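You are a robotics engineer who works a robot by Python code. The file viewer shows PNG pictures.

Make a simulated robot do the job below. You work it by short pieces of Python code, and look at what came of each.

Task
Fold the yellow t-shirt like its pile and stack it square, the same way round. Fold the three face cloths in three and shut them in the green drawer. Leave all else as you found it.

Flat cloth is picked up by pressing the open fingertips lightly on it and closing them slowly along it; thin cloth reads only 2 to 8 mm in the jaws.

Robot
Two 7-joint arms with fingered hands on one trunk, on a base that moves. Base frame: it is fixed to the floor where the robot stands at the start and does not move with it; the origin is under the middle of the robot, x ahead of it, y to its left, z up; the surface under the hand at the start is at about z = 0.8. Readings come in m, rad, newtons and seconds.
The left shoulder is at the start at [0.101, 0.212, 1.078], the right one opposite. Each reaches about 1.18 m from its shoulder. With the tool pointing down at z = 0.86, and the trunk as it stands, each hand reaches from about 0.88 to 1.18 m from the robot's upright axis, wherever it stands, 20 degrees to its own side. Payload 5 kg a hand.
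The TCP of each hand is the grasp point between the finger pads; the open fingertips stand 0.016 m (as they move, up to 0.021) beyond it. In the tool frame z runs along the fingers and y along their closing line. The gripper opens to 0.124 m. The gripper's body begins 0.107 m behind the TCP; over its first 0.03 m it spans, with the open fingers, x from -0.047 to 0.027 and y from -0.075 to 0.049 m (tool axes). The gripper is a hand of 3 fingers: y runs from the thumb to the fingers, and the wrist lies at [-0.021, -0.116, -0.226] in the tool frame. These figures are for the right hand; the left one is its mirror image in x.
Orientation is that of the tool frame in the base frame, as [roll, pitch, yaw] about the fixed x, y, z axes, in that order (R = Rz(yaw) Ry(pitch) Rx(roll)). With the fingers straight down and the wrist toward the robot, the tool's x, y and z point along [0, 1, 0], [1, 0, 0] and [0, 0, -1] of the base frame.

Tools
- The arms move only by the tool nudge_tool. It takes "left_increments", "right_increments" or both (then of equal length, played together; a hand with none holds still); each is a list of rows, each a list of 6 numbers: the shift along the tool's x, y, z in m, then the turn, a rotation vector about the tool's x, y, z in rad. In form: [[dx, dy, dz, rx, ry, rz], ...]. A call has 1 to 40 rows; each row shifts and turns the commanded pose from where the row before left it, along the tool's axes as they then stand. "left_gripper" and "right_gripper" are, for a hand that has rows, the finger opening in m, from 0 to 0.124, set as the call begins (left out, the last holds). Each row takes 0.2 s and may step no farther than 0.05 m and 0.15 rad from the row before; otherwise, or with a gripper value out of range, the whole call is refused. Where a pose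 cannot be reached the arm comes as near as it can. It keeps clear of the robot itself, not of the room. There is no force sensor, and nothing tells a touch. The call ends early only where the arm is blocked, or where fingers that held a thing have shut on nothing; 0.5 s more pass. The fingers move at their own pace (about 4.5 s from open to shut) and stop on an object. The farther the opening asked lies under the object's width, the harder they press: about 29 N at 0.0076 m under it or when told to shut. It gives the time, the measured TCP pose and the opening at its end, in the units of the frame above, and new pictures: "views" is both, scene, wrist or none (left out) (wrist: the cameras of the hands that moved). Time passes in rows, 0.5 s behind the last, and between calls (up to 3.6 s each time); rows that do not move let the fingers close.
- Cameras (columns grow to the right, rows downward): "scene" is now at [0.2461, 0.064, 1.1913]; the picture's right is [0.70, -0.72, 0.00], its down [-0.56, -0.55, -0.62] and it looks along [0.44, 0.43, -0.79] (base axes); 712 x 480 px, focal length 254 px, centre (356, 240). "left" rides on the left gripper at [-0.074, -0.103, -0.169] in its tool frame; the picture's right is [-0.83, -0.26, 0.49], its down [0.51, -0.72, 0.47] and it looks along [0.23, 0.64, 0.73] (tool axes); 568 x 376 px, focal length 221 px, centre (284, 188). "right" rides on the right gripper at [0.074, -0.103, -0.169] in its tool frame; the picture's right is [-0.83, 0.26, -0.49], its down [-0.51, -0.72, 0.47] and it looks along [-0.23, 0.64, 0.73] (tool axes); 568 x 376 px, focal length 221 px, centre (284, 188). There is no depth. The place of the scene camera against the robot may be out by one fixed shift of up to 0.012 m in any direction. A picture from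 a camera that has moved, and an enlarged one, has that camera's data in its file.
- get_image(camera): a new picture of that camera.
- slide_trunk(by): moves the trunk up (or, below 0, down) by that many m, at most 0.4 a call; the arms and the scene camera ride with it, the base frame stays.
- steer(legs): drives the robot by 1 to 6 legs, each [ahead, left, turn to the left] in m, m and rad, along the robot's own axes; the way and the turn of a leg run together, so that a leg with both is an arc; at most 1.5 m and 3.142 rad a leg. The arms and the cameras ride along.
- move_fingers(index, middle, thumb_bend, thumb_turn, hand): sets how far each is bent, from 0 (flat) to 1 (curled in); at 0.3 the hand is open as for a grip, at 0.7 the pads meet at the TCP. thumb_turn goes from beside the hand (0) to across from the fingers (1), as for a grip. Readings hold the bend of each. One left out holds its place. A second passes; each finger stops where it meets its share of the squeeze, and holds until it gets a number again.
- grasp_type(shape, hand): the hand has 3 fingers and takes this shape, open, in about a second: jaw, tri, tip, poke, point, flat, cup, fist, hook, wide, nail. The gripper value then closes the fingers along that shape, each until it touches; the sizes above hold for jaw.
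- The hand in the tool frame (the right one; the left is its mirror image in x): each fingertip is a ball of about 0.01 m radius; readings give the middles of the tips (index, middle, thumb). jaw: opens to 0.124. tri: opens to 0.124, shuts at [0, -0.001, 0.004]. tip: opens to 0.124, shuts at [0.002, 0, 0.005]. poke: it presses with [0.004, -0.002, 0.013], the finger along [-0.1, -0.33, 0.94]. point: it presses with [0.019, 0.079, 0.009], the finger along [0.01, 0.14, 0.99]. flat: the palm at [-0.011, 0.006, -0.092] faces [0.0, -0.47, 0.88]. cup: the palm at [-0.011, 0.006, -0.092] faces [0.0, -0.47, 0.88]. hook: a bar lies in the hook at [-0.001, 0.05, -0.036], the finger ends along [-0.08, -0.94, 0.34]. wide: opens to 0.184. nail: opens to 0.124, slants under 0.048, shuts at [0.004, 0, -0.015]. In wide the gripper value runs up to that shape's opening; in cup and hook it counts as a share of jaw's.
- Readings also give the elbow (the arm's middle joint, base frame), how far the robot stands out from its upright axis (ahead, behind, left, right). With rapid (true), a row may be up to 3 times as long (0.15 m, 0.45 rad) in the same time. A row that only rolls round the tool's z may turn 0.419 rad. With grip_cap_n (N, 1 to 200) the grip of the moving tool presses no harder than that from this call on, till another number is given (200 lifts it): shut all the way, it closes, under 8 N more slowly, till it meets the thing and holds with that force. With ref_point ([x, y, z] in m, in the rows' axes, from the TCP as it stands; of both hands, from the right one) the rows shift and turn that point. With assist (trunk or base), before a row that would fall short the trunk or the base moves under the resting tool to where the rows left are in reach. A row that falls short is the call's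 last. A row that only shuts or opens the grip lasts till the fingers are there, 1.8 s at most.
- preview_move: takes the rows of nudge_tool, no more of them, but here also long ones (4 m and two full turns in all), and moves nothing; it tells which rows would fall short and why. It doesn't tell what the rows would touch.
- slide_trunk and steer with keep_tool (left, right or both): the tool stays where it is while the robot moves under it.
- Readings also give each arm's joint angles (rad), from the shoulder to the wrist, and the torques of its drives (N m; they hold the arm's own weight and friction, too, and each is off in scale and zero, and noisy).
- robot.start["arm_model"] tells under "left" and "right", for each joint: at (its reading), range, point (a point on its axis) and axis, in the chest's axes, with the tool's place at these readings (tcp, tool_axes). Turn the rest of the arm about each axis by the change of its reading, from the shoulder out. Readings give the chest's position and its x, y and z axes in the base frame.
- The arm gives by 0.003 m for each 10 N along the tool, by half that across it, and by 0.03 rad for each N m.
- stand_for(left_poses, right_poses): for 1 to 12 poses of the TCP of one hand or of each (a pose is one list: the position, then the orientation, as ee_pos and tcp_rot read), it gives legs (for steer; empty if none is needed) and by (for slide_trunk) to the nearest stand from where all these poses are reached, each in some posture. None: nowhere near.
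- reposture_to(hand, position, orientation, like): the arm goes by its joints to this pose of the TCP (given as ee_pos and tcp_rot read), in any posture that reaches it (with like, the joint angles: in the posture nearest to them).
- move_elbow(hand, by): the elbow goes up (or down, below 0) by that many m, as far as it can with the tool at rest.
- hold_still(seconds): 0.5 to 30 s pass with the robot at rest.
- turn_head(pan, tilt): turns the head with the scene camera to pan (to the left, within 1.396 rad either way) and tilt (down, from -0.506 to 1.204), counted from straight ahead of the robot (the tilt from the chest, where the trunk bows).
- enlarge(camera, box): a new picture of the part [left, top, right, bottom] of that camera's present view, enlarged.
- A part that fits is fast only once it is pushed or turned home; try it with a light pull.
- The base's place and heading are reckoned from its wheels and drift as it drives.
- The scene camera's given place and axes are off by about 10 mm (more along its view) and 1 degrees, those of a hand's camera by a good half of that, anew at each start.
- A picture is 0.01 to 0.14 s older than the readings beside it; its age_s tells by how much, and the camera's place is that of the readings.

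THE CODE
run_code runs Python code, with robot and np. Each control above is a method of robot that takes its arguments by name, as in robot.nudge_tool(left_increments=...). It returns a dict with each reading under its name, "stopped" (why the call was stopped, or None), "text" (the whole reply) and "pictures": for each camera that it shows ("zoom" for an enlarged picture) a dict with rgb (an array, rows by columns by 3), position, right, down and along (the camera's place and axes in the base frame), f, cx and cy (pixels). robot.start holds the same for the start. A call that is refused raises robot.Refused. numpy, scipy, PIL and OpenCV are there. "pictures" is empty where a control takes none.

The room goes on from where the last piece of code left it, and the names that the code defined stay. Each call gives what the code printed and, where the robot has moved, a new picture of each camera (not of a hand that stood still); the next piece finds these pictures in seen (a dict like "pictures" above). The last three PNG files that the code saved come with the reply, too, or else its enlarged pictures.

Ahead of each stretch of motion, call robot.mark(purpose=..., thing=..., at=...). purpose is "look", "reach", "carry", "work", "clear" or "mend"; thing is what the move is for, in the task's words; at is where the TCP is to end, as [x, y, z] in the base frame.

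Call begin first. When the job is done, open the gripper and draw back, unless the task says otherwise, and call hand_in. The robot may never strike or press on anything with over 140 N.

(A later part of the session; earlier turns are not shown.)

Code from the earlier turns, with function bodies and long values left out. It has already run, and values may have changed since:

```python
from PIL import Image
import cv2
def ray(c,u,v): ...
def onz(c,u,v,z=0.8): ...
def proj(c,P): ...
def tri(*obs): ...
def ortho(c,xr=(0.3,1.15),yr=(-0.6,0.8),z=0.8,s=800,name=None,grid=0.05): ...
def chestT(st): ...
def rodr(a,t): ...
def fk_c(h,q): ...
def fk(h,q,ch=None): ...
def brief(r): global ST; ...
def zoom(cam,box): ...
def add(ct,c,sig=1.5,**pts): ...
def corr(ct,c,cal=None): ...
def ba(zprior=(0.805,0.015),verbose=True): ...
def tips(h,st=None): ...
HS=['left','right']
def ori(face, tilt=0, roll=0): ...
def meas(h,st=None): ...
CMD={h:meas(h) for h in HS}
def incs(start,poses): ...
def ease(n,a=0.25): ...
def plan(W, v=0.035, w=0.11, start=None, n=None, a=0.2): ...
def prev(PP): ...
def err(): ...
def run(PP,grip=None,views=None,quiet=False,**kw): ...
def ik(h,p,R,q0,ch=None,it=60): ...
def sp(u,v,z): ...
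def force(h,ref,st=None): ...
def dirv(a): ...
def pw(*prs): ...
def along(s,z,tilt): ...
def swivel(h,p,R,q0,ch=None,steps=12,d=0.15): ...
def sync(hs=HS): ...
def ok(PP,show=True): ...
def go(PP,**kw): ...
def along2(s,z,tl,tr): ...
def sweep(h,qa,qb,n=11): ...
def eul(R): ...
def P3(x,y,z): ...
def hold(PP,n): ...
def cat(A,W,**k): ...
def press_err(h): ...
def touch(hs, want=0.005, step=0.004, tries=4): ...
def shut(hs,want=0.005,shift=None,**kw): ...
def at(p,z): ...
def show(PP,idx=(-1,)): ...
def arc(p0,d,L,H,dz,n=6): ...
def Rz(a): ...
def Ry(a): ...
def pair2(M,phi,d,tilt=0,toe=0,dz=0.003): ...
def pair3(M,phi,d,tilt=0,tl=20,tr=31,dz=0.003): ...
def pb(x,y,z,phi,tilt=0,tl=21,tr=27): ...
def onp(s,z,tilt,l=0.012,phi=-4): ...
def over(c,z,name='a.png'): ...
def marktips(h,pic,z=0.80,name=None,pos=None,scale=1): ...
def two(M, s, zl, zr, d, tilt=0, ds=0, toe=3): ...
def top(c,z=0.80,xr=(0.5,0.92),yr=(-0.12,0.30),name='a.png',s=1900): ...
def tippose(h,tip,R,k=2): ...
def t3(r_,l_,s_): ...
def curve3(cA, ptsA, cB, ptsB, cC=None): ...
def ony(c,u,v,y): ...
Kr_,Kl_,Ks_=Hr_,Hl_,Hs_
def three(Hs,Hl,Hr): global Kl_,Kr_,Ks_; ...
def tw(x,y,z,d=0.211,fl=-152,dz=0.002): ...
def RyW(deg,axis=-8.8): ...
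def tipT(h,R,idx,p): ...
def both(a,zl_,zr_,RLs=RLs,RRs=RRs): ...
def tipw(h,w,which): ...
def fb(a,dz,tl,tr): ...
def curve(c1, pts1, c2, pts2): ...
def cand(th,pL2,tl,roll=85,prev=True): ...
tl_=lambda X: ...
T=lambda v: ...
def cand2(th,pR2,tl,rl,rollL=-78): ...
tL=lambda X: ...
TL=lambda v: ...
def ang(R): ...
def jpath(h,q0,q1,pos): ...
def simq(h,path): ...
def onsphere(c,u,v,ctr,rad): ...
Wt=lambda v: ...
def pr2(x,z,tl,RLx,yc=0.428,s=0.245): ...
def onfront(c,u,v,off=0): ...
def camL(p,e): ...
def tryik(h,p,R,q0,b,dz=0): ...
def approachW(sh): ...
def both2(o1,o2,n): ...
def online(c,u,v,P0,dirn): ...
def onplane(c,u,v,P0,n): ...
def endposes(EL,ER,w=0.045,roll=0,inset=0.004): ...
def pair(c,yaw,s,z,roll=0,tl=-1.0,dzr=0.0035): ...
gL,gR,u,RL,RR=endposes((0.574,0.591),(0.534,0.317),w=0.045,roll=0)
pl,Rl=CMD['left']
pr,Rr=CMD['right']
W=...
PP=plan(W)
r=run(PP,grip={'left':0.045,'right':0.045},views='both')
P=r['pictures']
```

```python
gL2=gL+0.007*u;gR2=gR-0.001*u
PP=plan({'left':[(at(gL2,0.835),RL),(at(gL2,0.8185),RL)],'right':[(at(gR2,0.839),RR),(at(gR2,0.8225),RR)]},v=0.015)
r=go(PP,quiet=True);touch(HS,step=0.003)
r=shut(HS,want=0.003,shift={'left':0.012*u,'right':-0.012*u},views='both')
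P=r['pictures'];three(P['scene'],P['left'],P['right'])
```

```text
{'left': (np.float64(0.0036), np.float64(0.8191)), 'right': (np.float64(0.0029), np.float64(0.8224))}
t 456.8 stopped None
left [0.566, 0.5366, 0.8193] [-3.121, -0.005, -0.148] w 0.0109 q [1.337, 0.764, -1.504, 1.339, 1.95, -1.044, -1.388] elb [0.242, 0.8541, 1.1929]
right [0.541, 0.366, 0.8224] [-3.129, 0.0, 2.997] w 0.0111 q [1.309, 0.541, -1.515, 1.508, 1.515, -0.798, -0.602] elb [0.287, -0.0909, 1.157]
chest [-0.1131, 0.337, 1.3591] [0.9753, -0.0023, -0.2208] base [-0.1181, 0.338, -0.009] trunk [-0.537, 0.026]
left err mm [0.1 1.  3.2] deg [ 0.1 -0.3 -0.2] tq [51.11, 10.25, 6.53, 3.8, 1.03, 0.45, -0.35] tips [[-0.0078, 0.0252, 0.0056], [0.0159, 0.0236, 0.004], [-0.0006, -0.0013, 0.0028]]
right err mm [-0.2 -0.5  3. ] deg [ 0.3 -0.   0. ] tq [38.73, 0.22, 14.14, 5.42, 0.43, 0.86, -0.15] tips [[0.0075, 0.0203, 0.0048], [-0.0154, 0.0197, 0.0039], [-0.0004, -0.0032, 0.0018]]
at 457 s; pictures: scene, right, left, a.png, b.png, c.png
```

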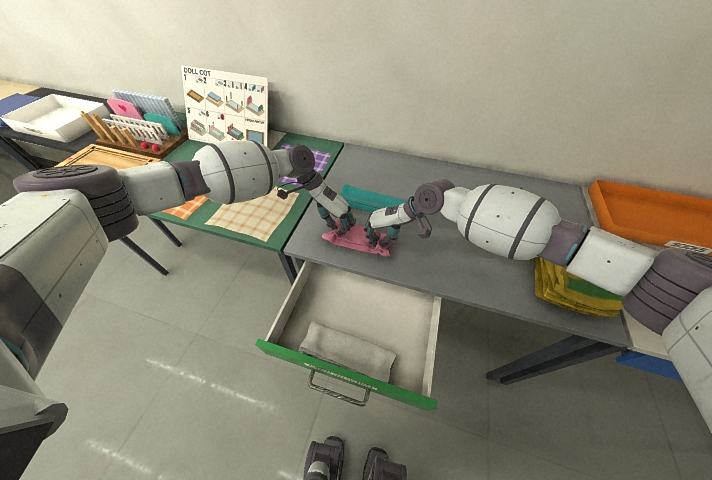

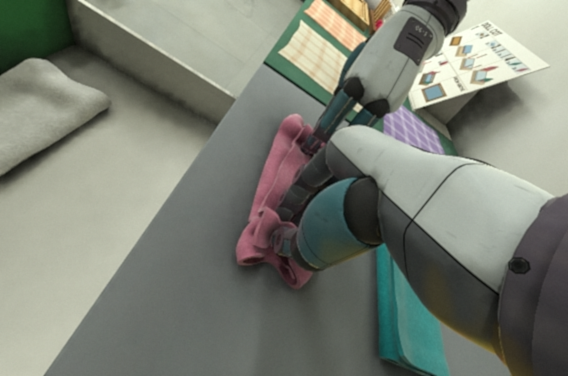

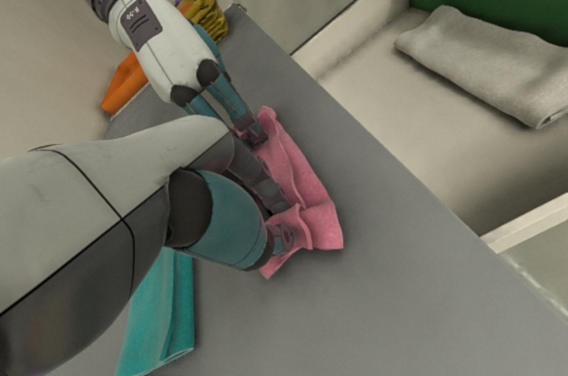

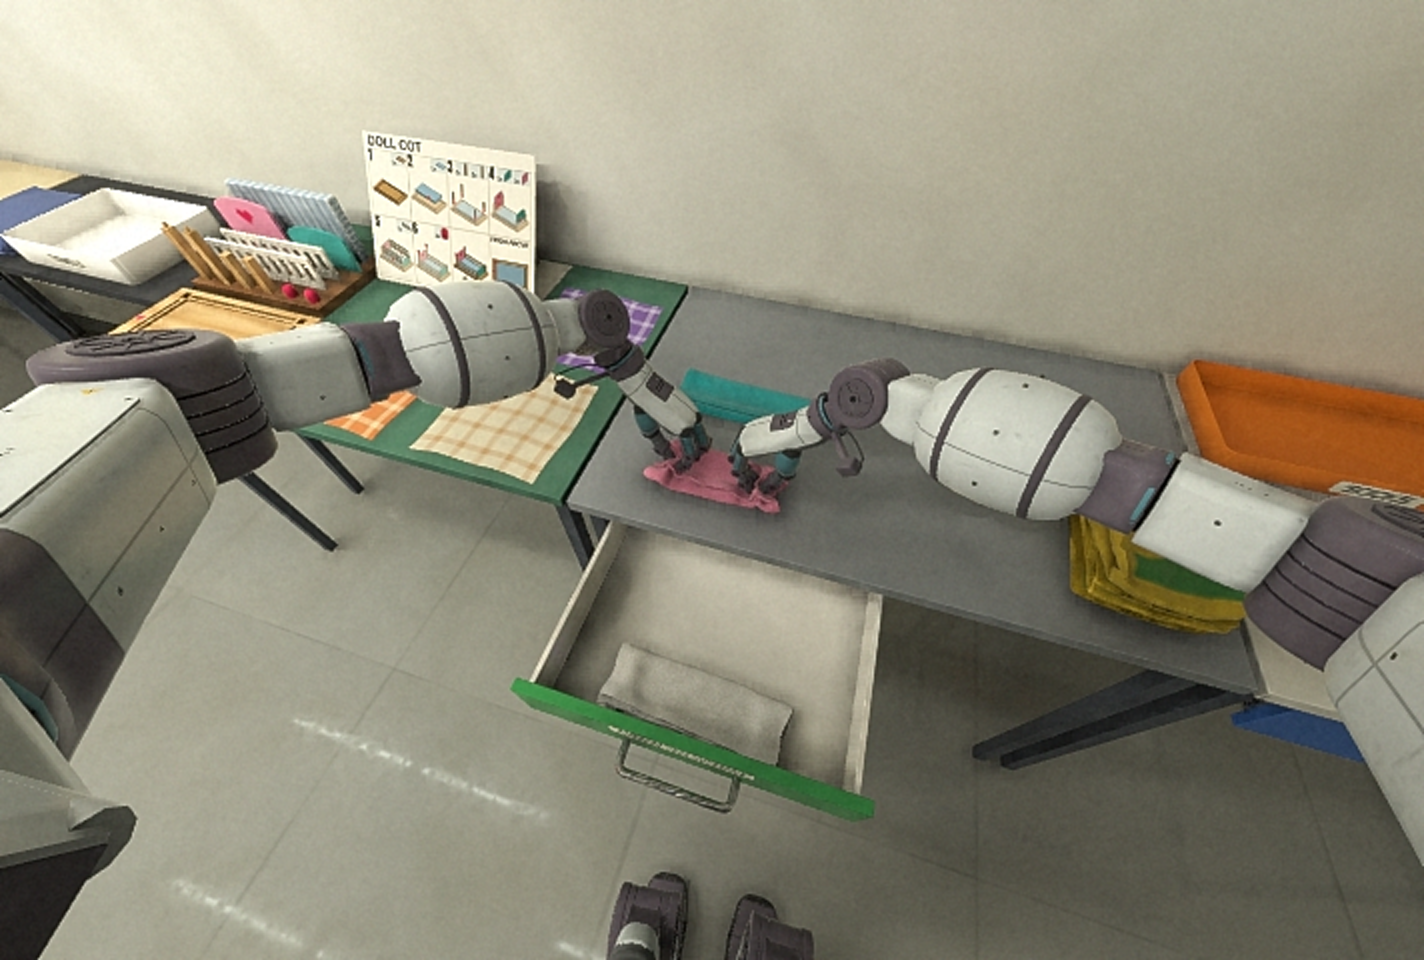

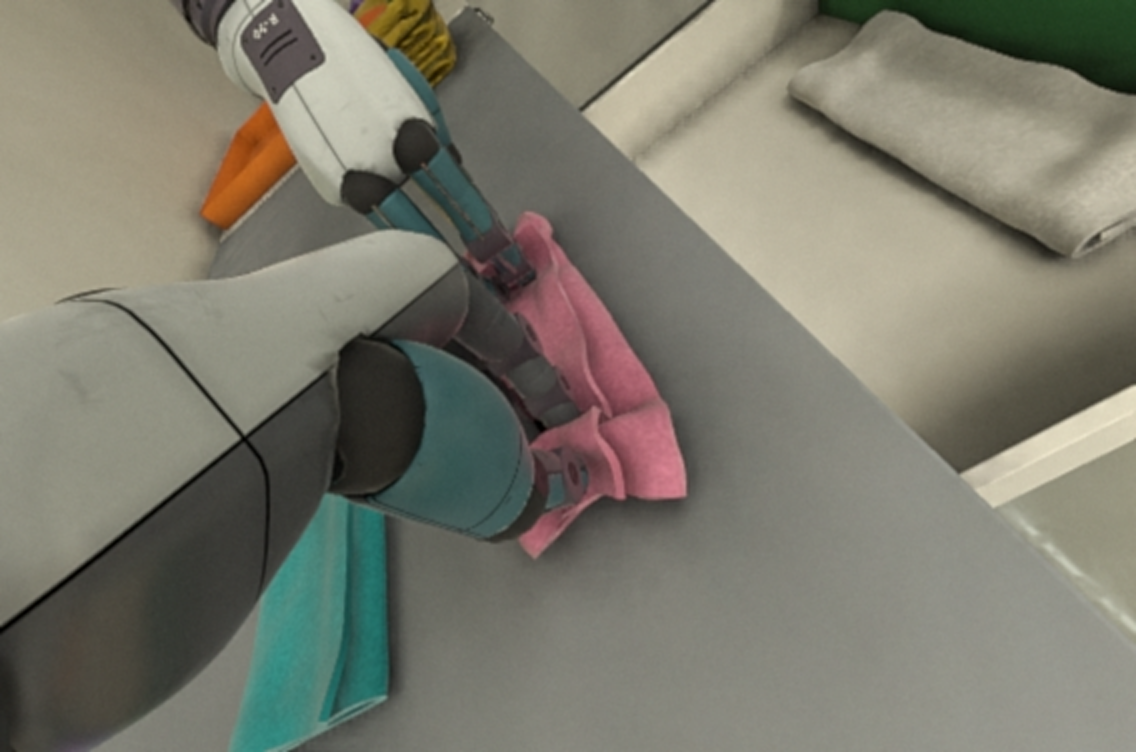

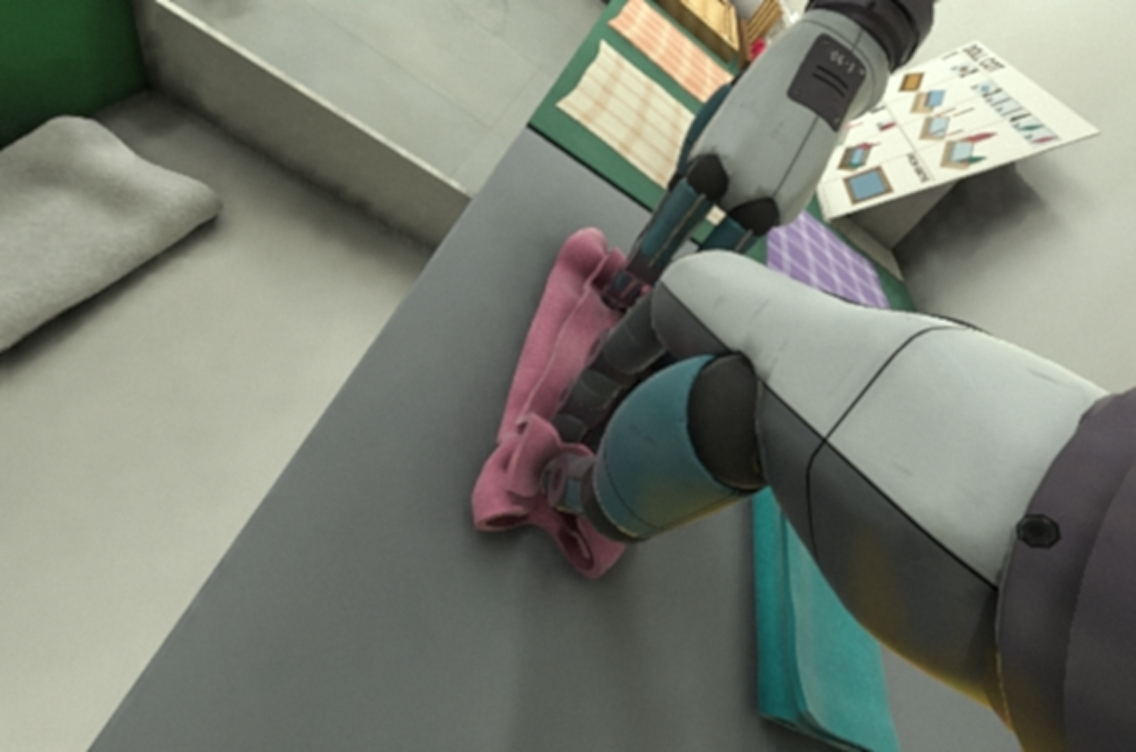

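```python
pl,pr=CMD['left'][0],CMD['right'][0]
sP=np.linalg.norm((pl-pr)[:2])+0.002;c0=((pl+pr)/2)[:2];y0=np.degrees(np.arctan2(u[1],u[0]))+90
print(sP,c0,y0)
cP=(0.320,0.402)
robot.mark(purpose='carry',thing='pink face cloth into the green drawer',at=[0.32,0.402,0.70])
PP=plan(pw(pair(c0,y0,sP,0.85),pair(c0+[-0.03,-0.005],y0,sP,0.878)),v=0.02)
r=go(PP,views='both')
P=r['pictures'];three(P['scene'],P['left'],P['right'])
```

```text
0.17290431560378394 [0.55356664 0.45103147] -8.305676205555983
t 458.7 stopped None
left [0.5358, 0.5329, 0.8788] [-3.12, 0.0, -0.147] w 0.0106 q [1.41, 0.855, -1.529, 1.525, 1.939, -1.042, -1.264] elb [0.2248, 0.886, 1.2281]
right [0.511, 0.3608, 0.8817] [-3.126, -0.002, 2.995] w 0.0109 q [1.37, 0.614, -1.511, 1.681, 1.473, -0.843, -0.463] elb [0.283, -0.122, 1.186]
chest [-0.1117, 0.3373, 1.3587] [0.9748, -0.0023, -0.2231] base [-0.1182, 0.338, -0.009] trunk [-0.537, 0.026]
left err mm [-0.3  1.3  0.8] deg [ 0.2 -0.  -0.1] tq [55.16, 10.75, 10.43, 2.81, 1.79, 0.57, -0.35] tips [[-0.0078, 0.0252, 0.0056], [0.016, 0.0245, 0.0049], [-0.0006, -0.0013, 0.0028]]
right err mm [-0.1  0.3  0.2] deg [ 0.1  0.1 -0.1] tq [41.57, 1.1, 17.84, 6.22, 0.64, 1.04, 0.08] tips [[0.0075, 0.0203, 0.0048], [-0.0155, 0.0207, 0.0038], [-0.0004, -0.0032, 0.0018]]
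at 459 s; pictures: scene, right, left, a.png, b.png, c.png
```

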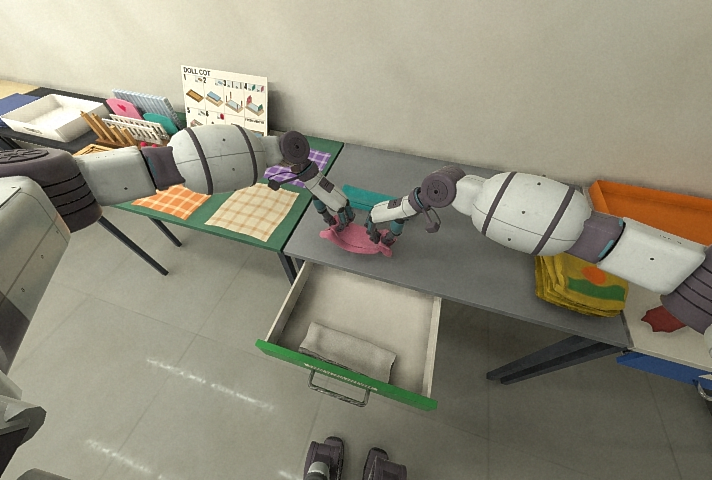

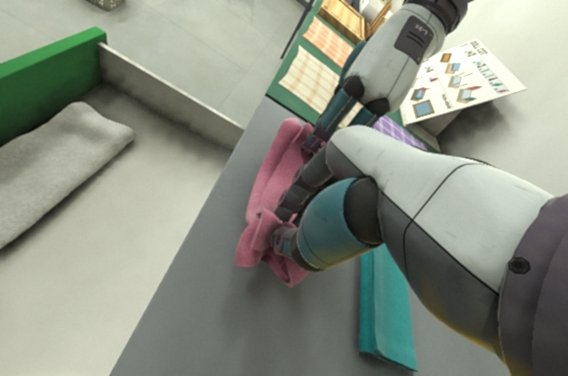

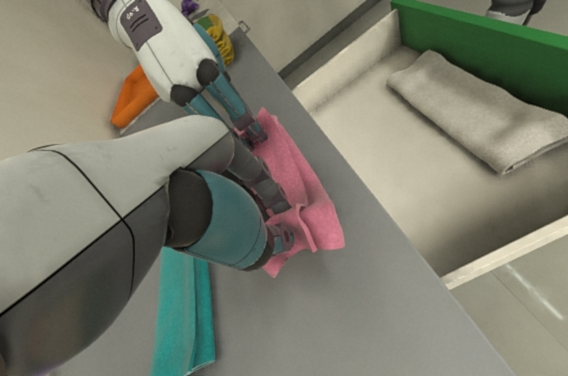

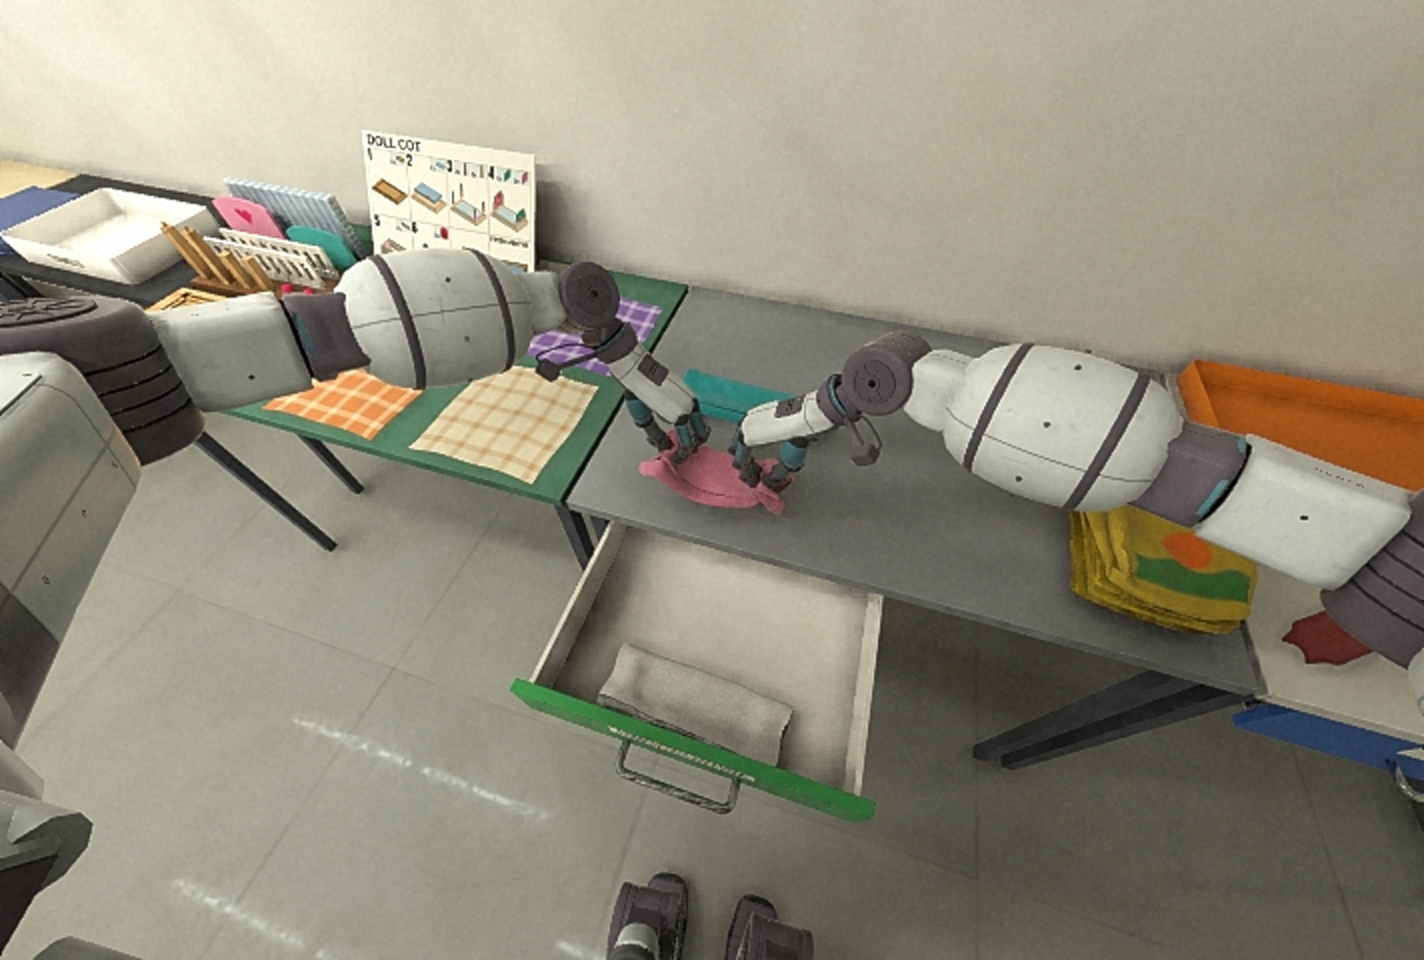

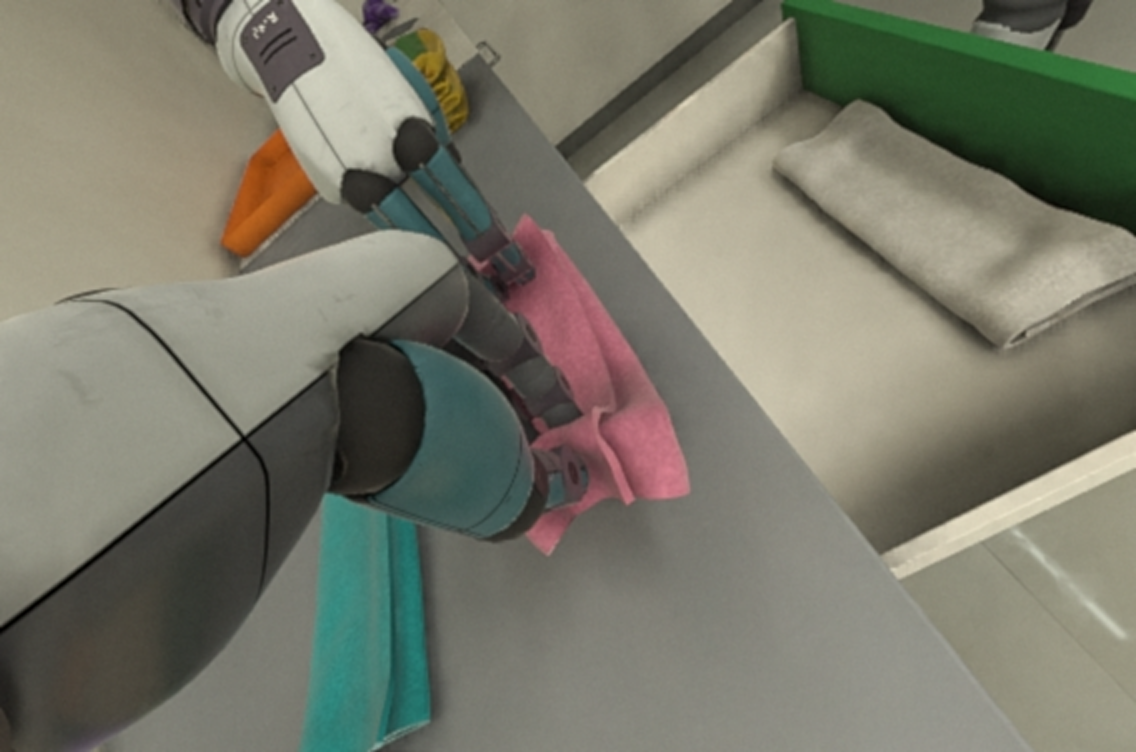

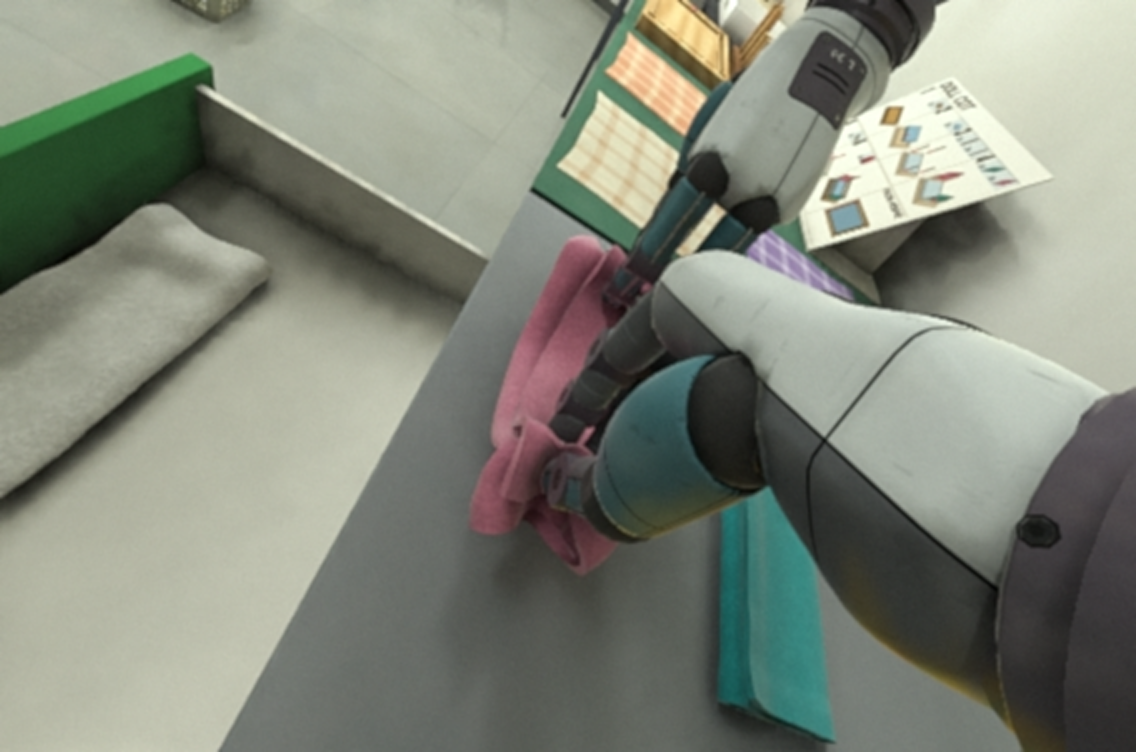

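```python
sP2=sP+0.004
cP=(0.322,0.402)
PP=plan(pw(pair((0.36,0.41),-7,sP2,0.872),pair((0.325,0.402),-6.5,sP2,0.80),pair(cP,-6.5,sP2,0.73)),v=0.032)
show(PP)
r=go(PP,views='both')
P=r['pictures'];three(P['scene'],P['left'],P['right'])
```

```text
left 12 [ 1.19  0.96 -1.71  1.86  1.6  -0.65 -1.02] 0.0 elb [0.15 0.92 1.18] wr [0.37 0.6  0.96]
right 12 [ 1.11  0.79 -1.67  1.95  1.03 -0.63 -0.25] 0.0 elb [ 0.19 -0.19  1.12] wr [0.32 0.2  0.96]
t 462.0 stopped None
left [0.3316, 0.4908, 0.7283] [-3.124, 0.0, -0.117] w 0.0106 q [1.178, 0.962, -1.7, 1.857, 1.6, -0.651, -1.026] elb [0.1542, 0.9199, 1.1761]
right [0.311, 0.3135, 0.7332] [-3.124, -0.002, 3.028] w 0.0109 q [1.105, 0.789, -1.66, 1.953, 1.03, -0.635, -0.251] elb [0.1839, -0.1901, 1.1211]
chest [-0.1116, 0.3373, 1.3591] [0.975, -0.0023, -0.222] base [-0.1181, 0.338, -0.009] trunk [-0.537, 0.026]
left err mm [-0.4  0.9 -1.7] deg [ 0.  -0.  -0.2] tq [40.21, 17.78, 7.34, 8.87, 1.15, 0.93, -0.27] tips [[-0.0078, 0.0252, 0.0056], [0.016, 0.0245, 0.0049], [-0.0006, -0.0013, 0.0028]]
right err mm [-1.  -0.6 -0.3] deg [ 0.   0.1 -0. ] tq [28.24, 7.0, 13.69, 10.7, 0.41, 1.09, 0.13] tips [[0.0075, 0.0203, 0.0048], [-0.0155, 0.0207, 0.0038], [0.0003, -0.0033, 0.0022]]
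at 462 s; pictures: scene, right, left, a.png, b.png, c.png
```

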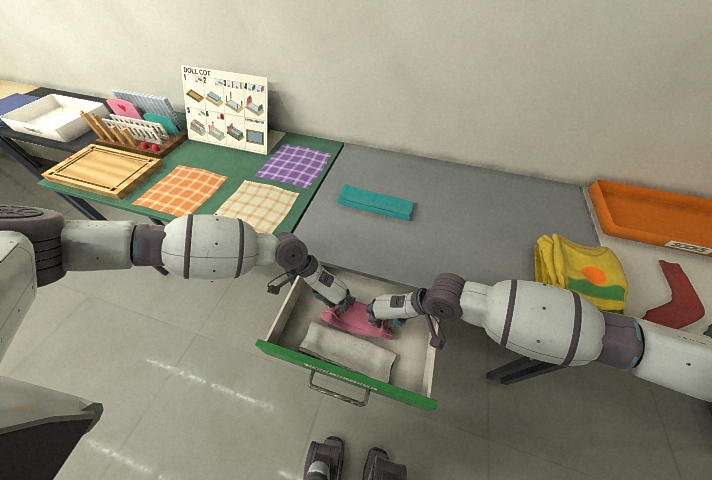

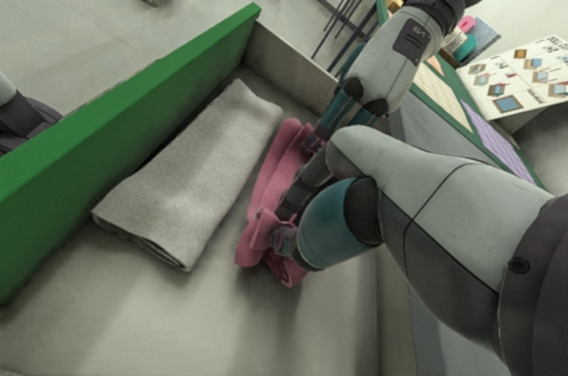

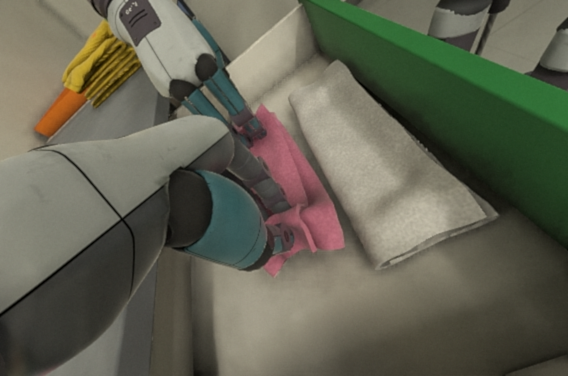

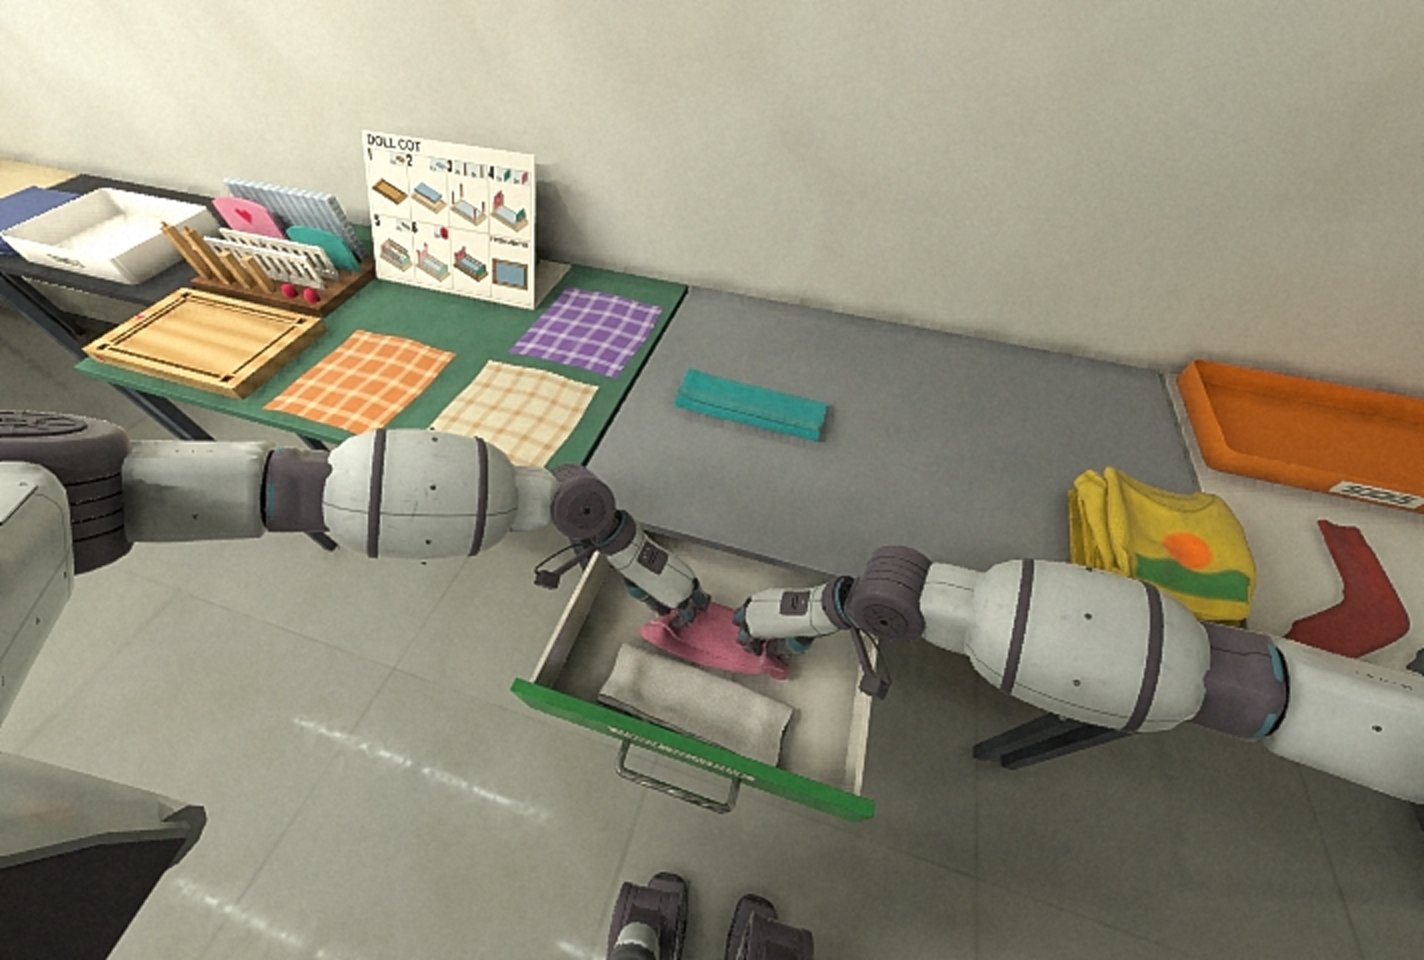

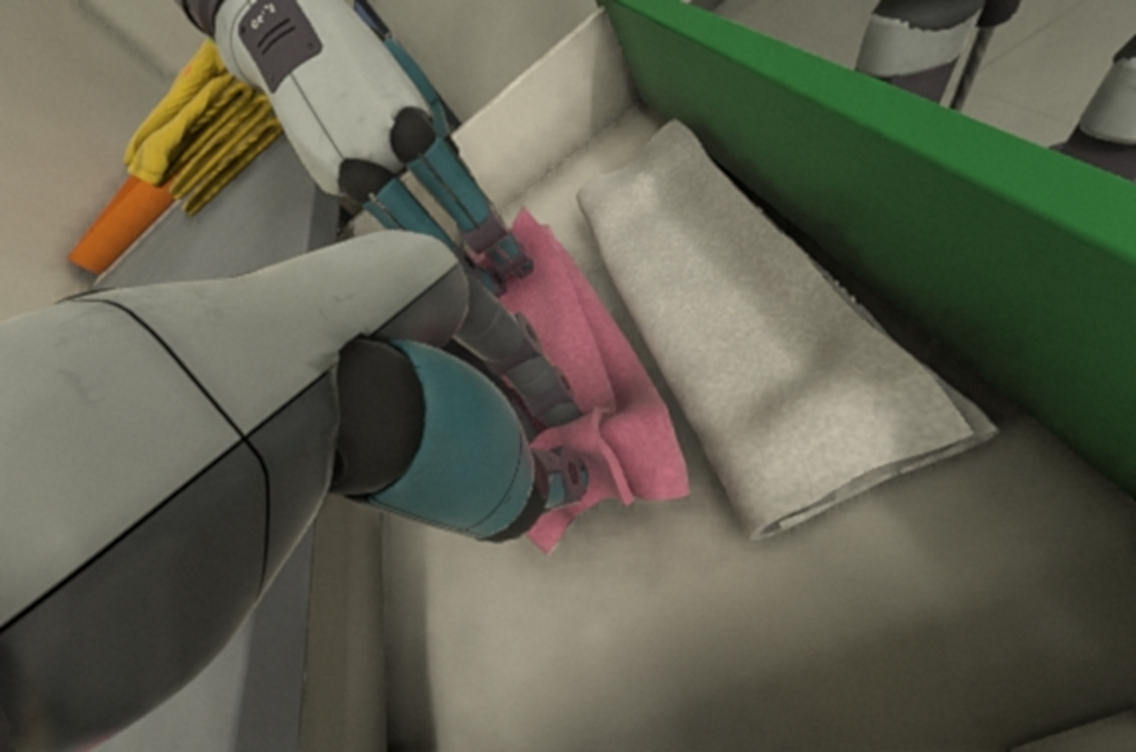

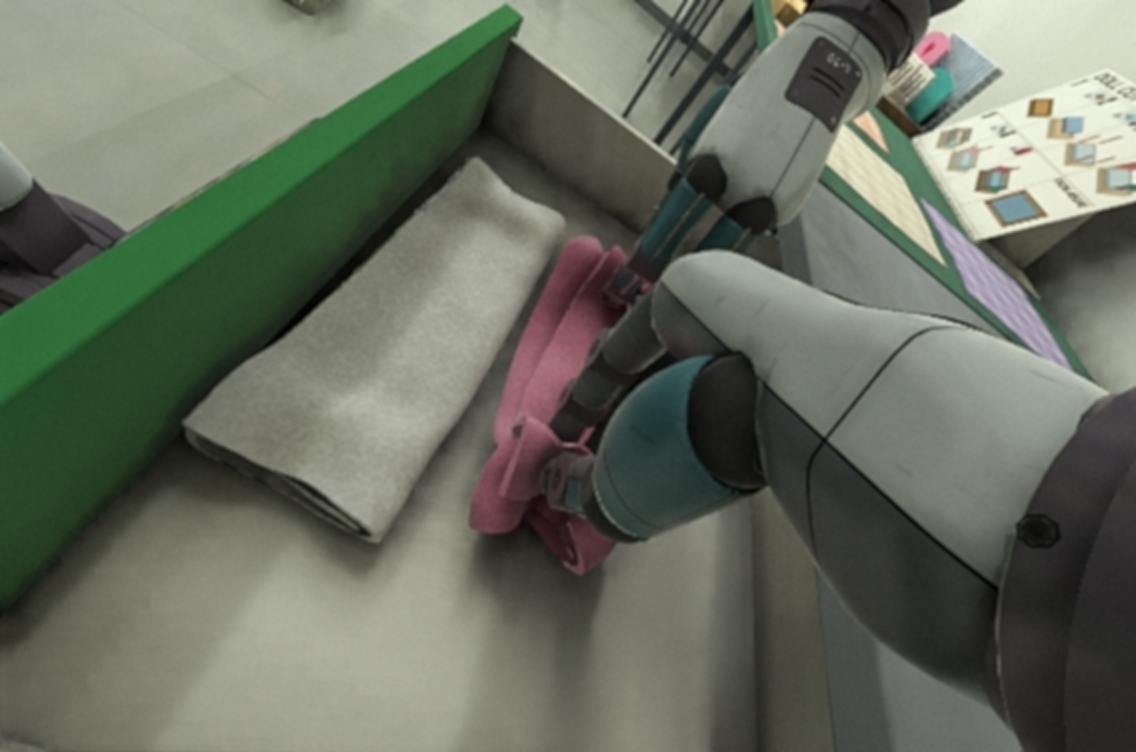

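```python
for nm,K,pts,z in [('white far L',Kl_,(755,538),0.683),('white near L',Kl_,(997,432),0.683),('white far R',Kr_,(375,542),0.683),('white near R',Kr_,(185,432),0.683),
  ('pink near L',Kl_,(688,493),0.712),('pink far L',Kl_,(548,553),0.712),('pink near R',Kr_,(472,525),0.712),('pink far R',Kr_,(582,573),0.712),
  ('back floor L1',Kl_,(428,560),0.677),('back floor L2',Kl_,(435,720),0.677),('back floor R1',Kr_,(712,560),0.677),('back floor R2',Kr_,(712,720),0.677),
  ('back? L1',Kl_,(383,560),0.677),('back? R',Kr_,(753,600),0.677),('front floor',Kl_,(1030,410),0.677),('front floor R',Kr_,(60,565),0.677)]:
    print(nm,onz(K,pts[0]/2,pts[1]/2,z).round(3))
z=zoom('left',[120,220,300,376])
```

```text
white far L [0.28  0.541 0.683]
white near L [0.185 0.553 0.683]
white far R [0.243 0.266 0.683]
white near R [0.154 0.286 0.683]
pink near L [0.29  0.52  0.712]
pink far L [0.358 0.509 0.712]
pink near R [0.277 0.279 0.712]
pink far R [0.336 0.274 0.712]
back floor L1 [0.452 0.453 0.677]
back floor L2 [0.464 0.533 0.677]
back floor R1 [0.454 0.317 0.677]
back floor R2 [0.452 0.23  0.677]
back? L1 [0.488 0.433 0.677]
back? R [0.49  0.301 0.677]
front floor [0.169 0.552 0.677]
front floor R [0.147 0.231 0.677]
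at 462 s; pictures: 692_zoom.png
```

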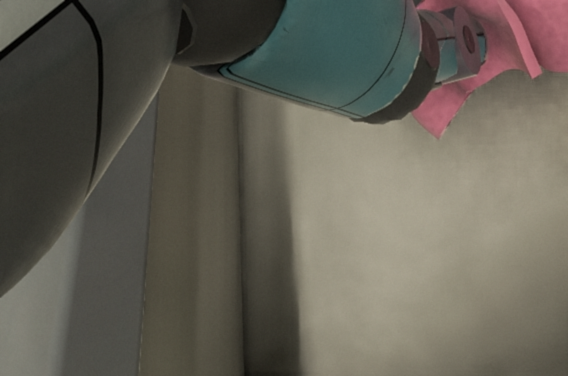

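```python
cP=(0.322,0.402);yP=-8
r=go(plan(pw(pair(cP,yP,sP2,0.701,dzr=0.002)),v=0.015),quiet=True)
touch(HS,step=0.003,tries=2)
zl,zr=meas('left')[0][2],meas('right')[0][2];print(zl,zr)
robot.mark(purpose='clear',thing='pink face cloth',at=[0.322,0.402,0.70])
PP=plan(pw(pair(cP,yP,sP2,zl-0.0005,dzr=zr-zl)),n=2)
PP=cat(PP,pw(pair(cP,yP,sP2+0.046,zl,dzr=zr-zl)),n=11,a=0.01)
r=run(PP,grip={'left':0.07,'right':0.07},views='both')
P=r['pictures'];three(P['scene'],P['left'],P['right'])
```

```text
{'left': (np.float64(0.0041), np.float64(0.7021)), 'right': (np.float64(0.0037), np.float64(0.7037))}
0.7021 0.7037
t 467.1 stopped None
left [0.3367, 0.5113, 0.7032] [-3.136, -0.002, -0.136] w 0.0688 q [1.145, 0.962, -1.689, 1.785, 1.695, -0.649, -1.178] elb [0.148, 0.9199, 1.1671]
right [0.3057, 0.2922, 0.7051] [-3.131, 0.0, 3.005] w 0.0698 q [1.075, 0.817, -1.677, 1.922, 1.021, -0.569, -0.278] elb [0.1701, -0.199, 1.1169]
chest [-0.1121, 0.3373, 1.3586] [0.9746, -0.0023, -0.224] base [-0.1181, 0.338, -0.009] trunk [-0.537, 0.026]
left err mm [-0.8 -1.1  1.1] deg [-0.7 -0.   0.2] tq [36.62, 22.07, 5.62, 3.9, 0.07, 0.18, -0.45] tips [[-0.0081, 0.0439, 0.0048], [0.0158, 0.0443, 0.0048], [0.0005, -0.0466, 0.0023]]
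right err mm [-0.8  0.6  1.4] deg [ 0.4 -0.1  0.2] tq [27.24, 8.64, 10.0, 8.5, 0.36, 0.31, 0.13] tips [[0.0094, 0.0445, 0.0048], [-0.0163, 0.0454, 0.0052], [0.0001, -0.0459, 0.005]]
at 467 s; pictures: scene, right, left, a.png, b.png, c.png
```

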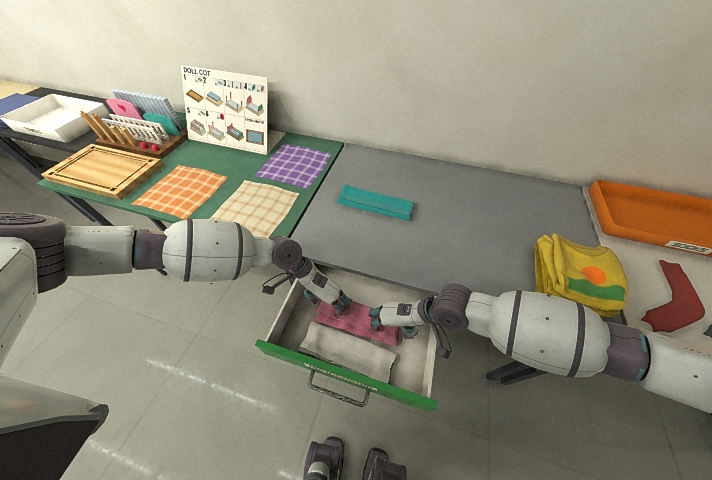

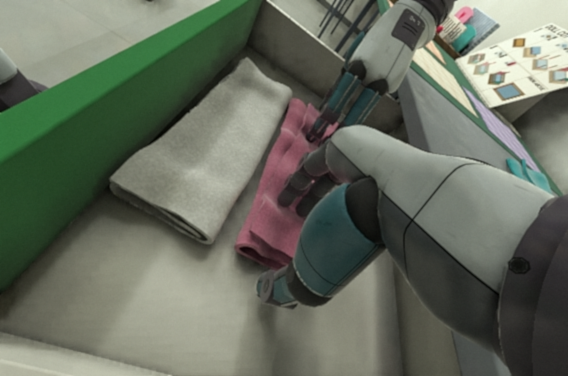

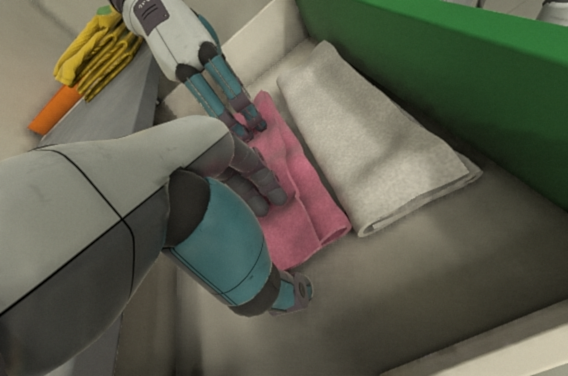

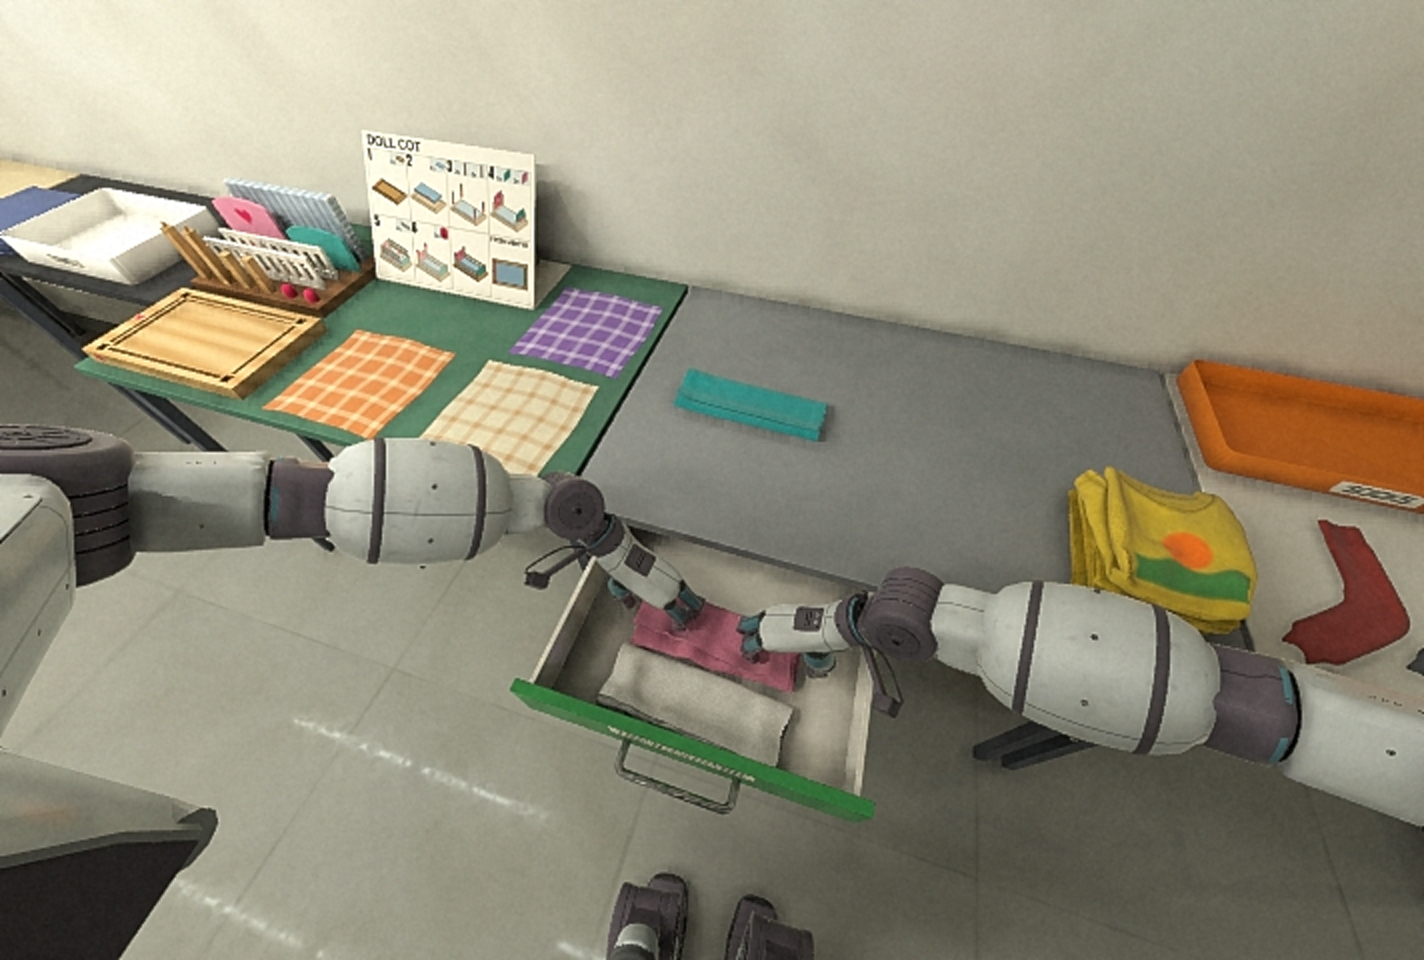

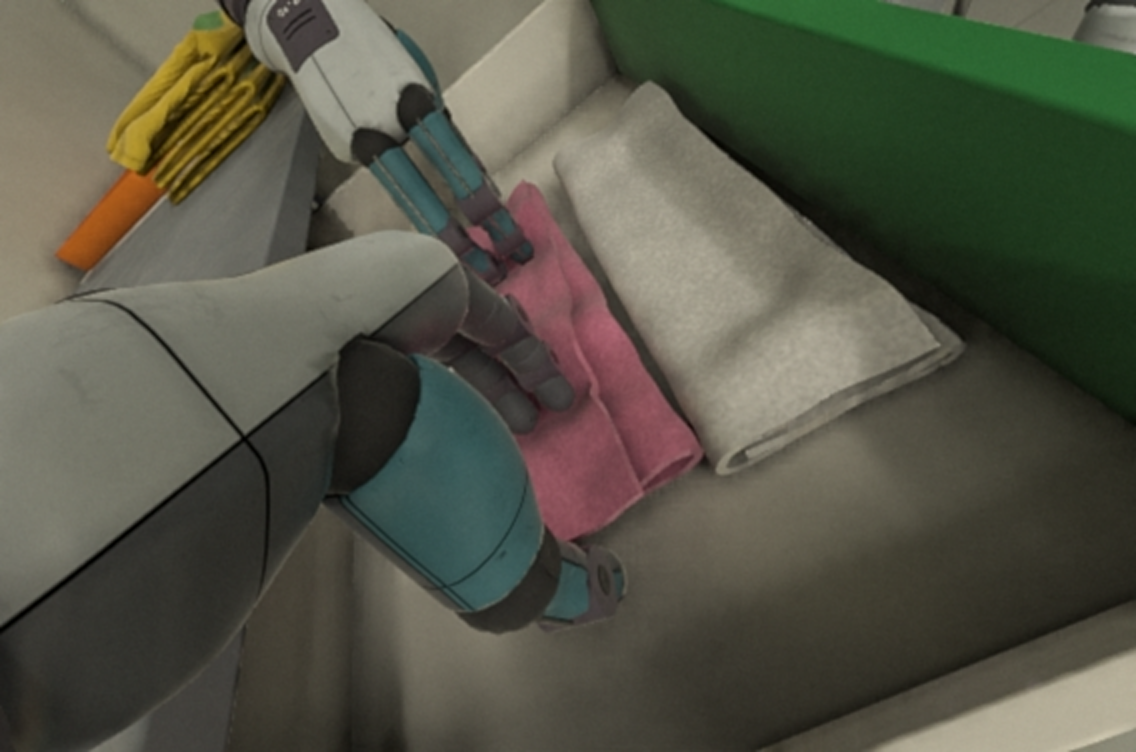

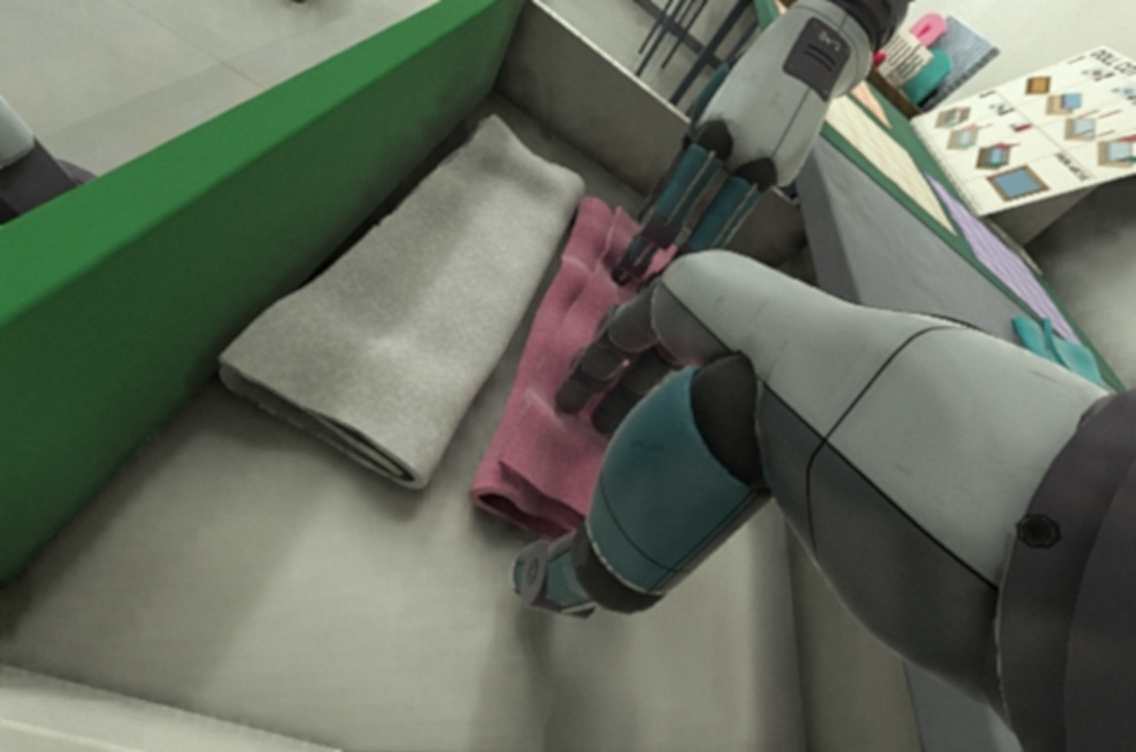

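```python
zl_=zoom('left',[0,230,220,376]);zr_=zoom('right',[350,230,568,376])
Image.fromarray(np.clip(zl_['rgb']*1.8,0,255).astype('uint8')).save('a.png');Image.fromarray(zr_['rgb']).save('b.png')
Zl=corr('left',zl_);Zr=corr('right',zr_)
print(Zl['position'],Zr['position'])
for roll in (8,12,16,20):
    gL,gR,u,RL,RR=endposes((0.757,0.554),(0.716,0.283),w=0.045,roll=roll)
    PP=plan({'left':[(at(CMD['left'][0],0.86),CMD['left'][1]),(at(gL,0.87),RL),(at(gL,0.8185),RL)],'right':[(at(CMD['right'][0],0.86),CMD['right'][1]),(at(gR,0.87),RR),(at(gR,0.8225),RR)]})
    print(roll,ok(PP,False));show(PP)
print(robot.start['arm_model']['left']['range'])
```

```text
[0.28035818 0.61162434 0.86452687] [0.21787652 0.20444036 0.8825345 ]
8 True
left 23 [ 1.41  0.34 -1.42  0.52  2.05 -1.19 -1.81] 0.0001 elb [0.34 0.67 1.19] wr [0.76 0.63 1.05]
right 23 [ 1.36  0.36 -1.43  0.97  1.72 -0.84 -1.08] 0.0 elb [ 0.33 -0.01  1.17] wr [0.69 0.21 1.05]
12 True
left 23 [ 1.39  0.41 -1.41  0.66  2.03 -1.1  -1.79] 0.0 elb [0.33 0.71 1.18] wr [0.74 0.63 1.05]
right 23 [ 1.36  0.39 -1.44  1.04  1.65 -0.77 -1.04] 0.0 elb [ 0.32 -0.02  1.17] wr [0.68 0.21 1.05]
16 True
left 23 [ 1.37  0.46 -1.4   0.77  2.01 -1.02 -1.79] 0.0 elb [0.32 0.73 1.18] wr [0.73 0.63 1.04]
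right 23 [ 1.36  0.41 -1.47  1.1   1.58 -0.71 -0.99] 0.0 elb [ 0.32 -0.04  1.17] wr [0.66 0.22 1.05]
20 True
left 23 [ 1.35  0.51 -1.39  0.86  2.   -0.94 -1.8 ] 0.0 elb [0.3  0.75 1.17] wr [0.71 0.64 1.04]
right 23 [ 1.36  0.44 -1.49  1.16  1.5  -0.64 -0.94] 0.0 elb [ 0.31 -0.05  1.17] wr [0.65 0.22 1.04]
[[-1.15192, 2.96706], [-0.40143, 2.56563], [-2.56563, 2.56563], [0.03491, 2.51327], [-2.86234, 2.86234], [-2.00713, 2.00713], [-3.00197, 3.00197]]
at 467 s; pictures: scene, a.png, b.png
```

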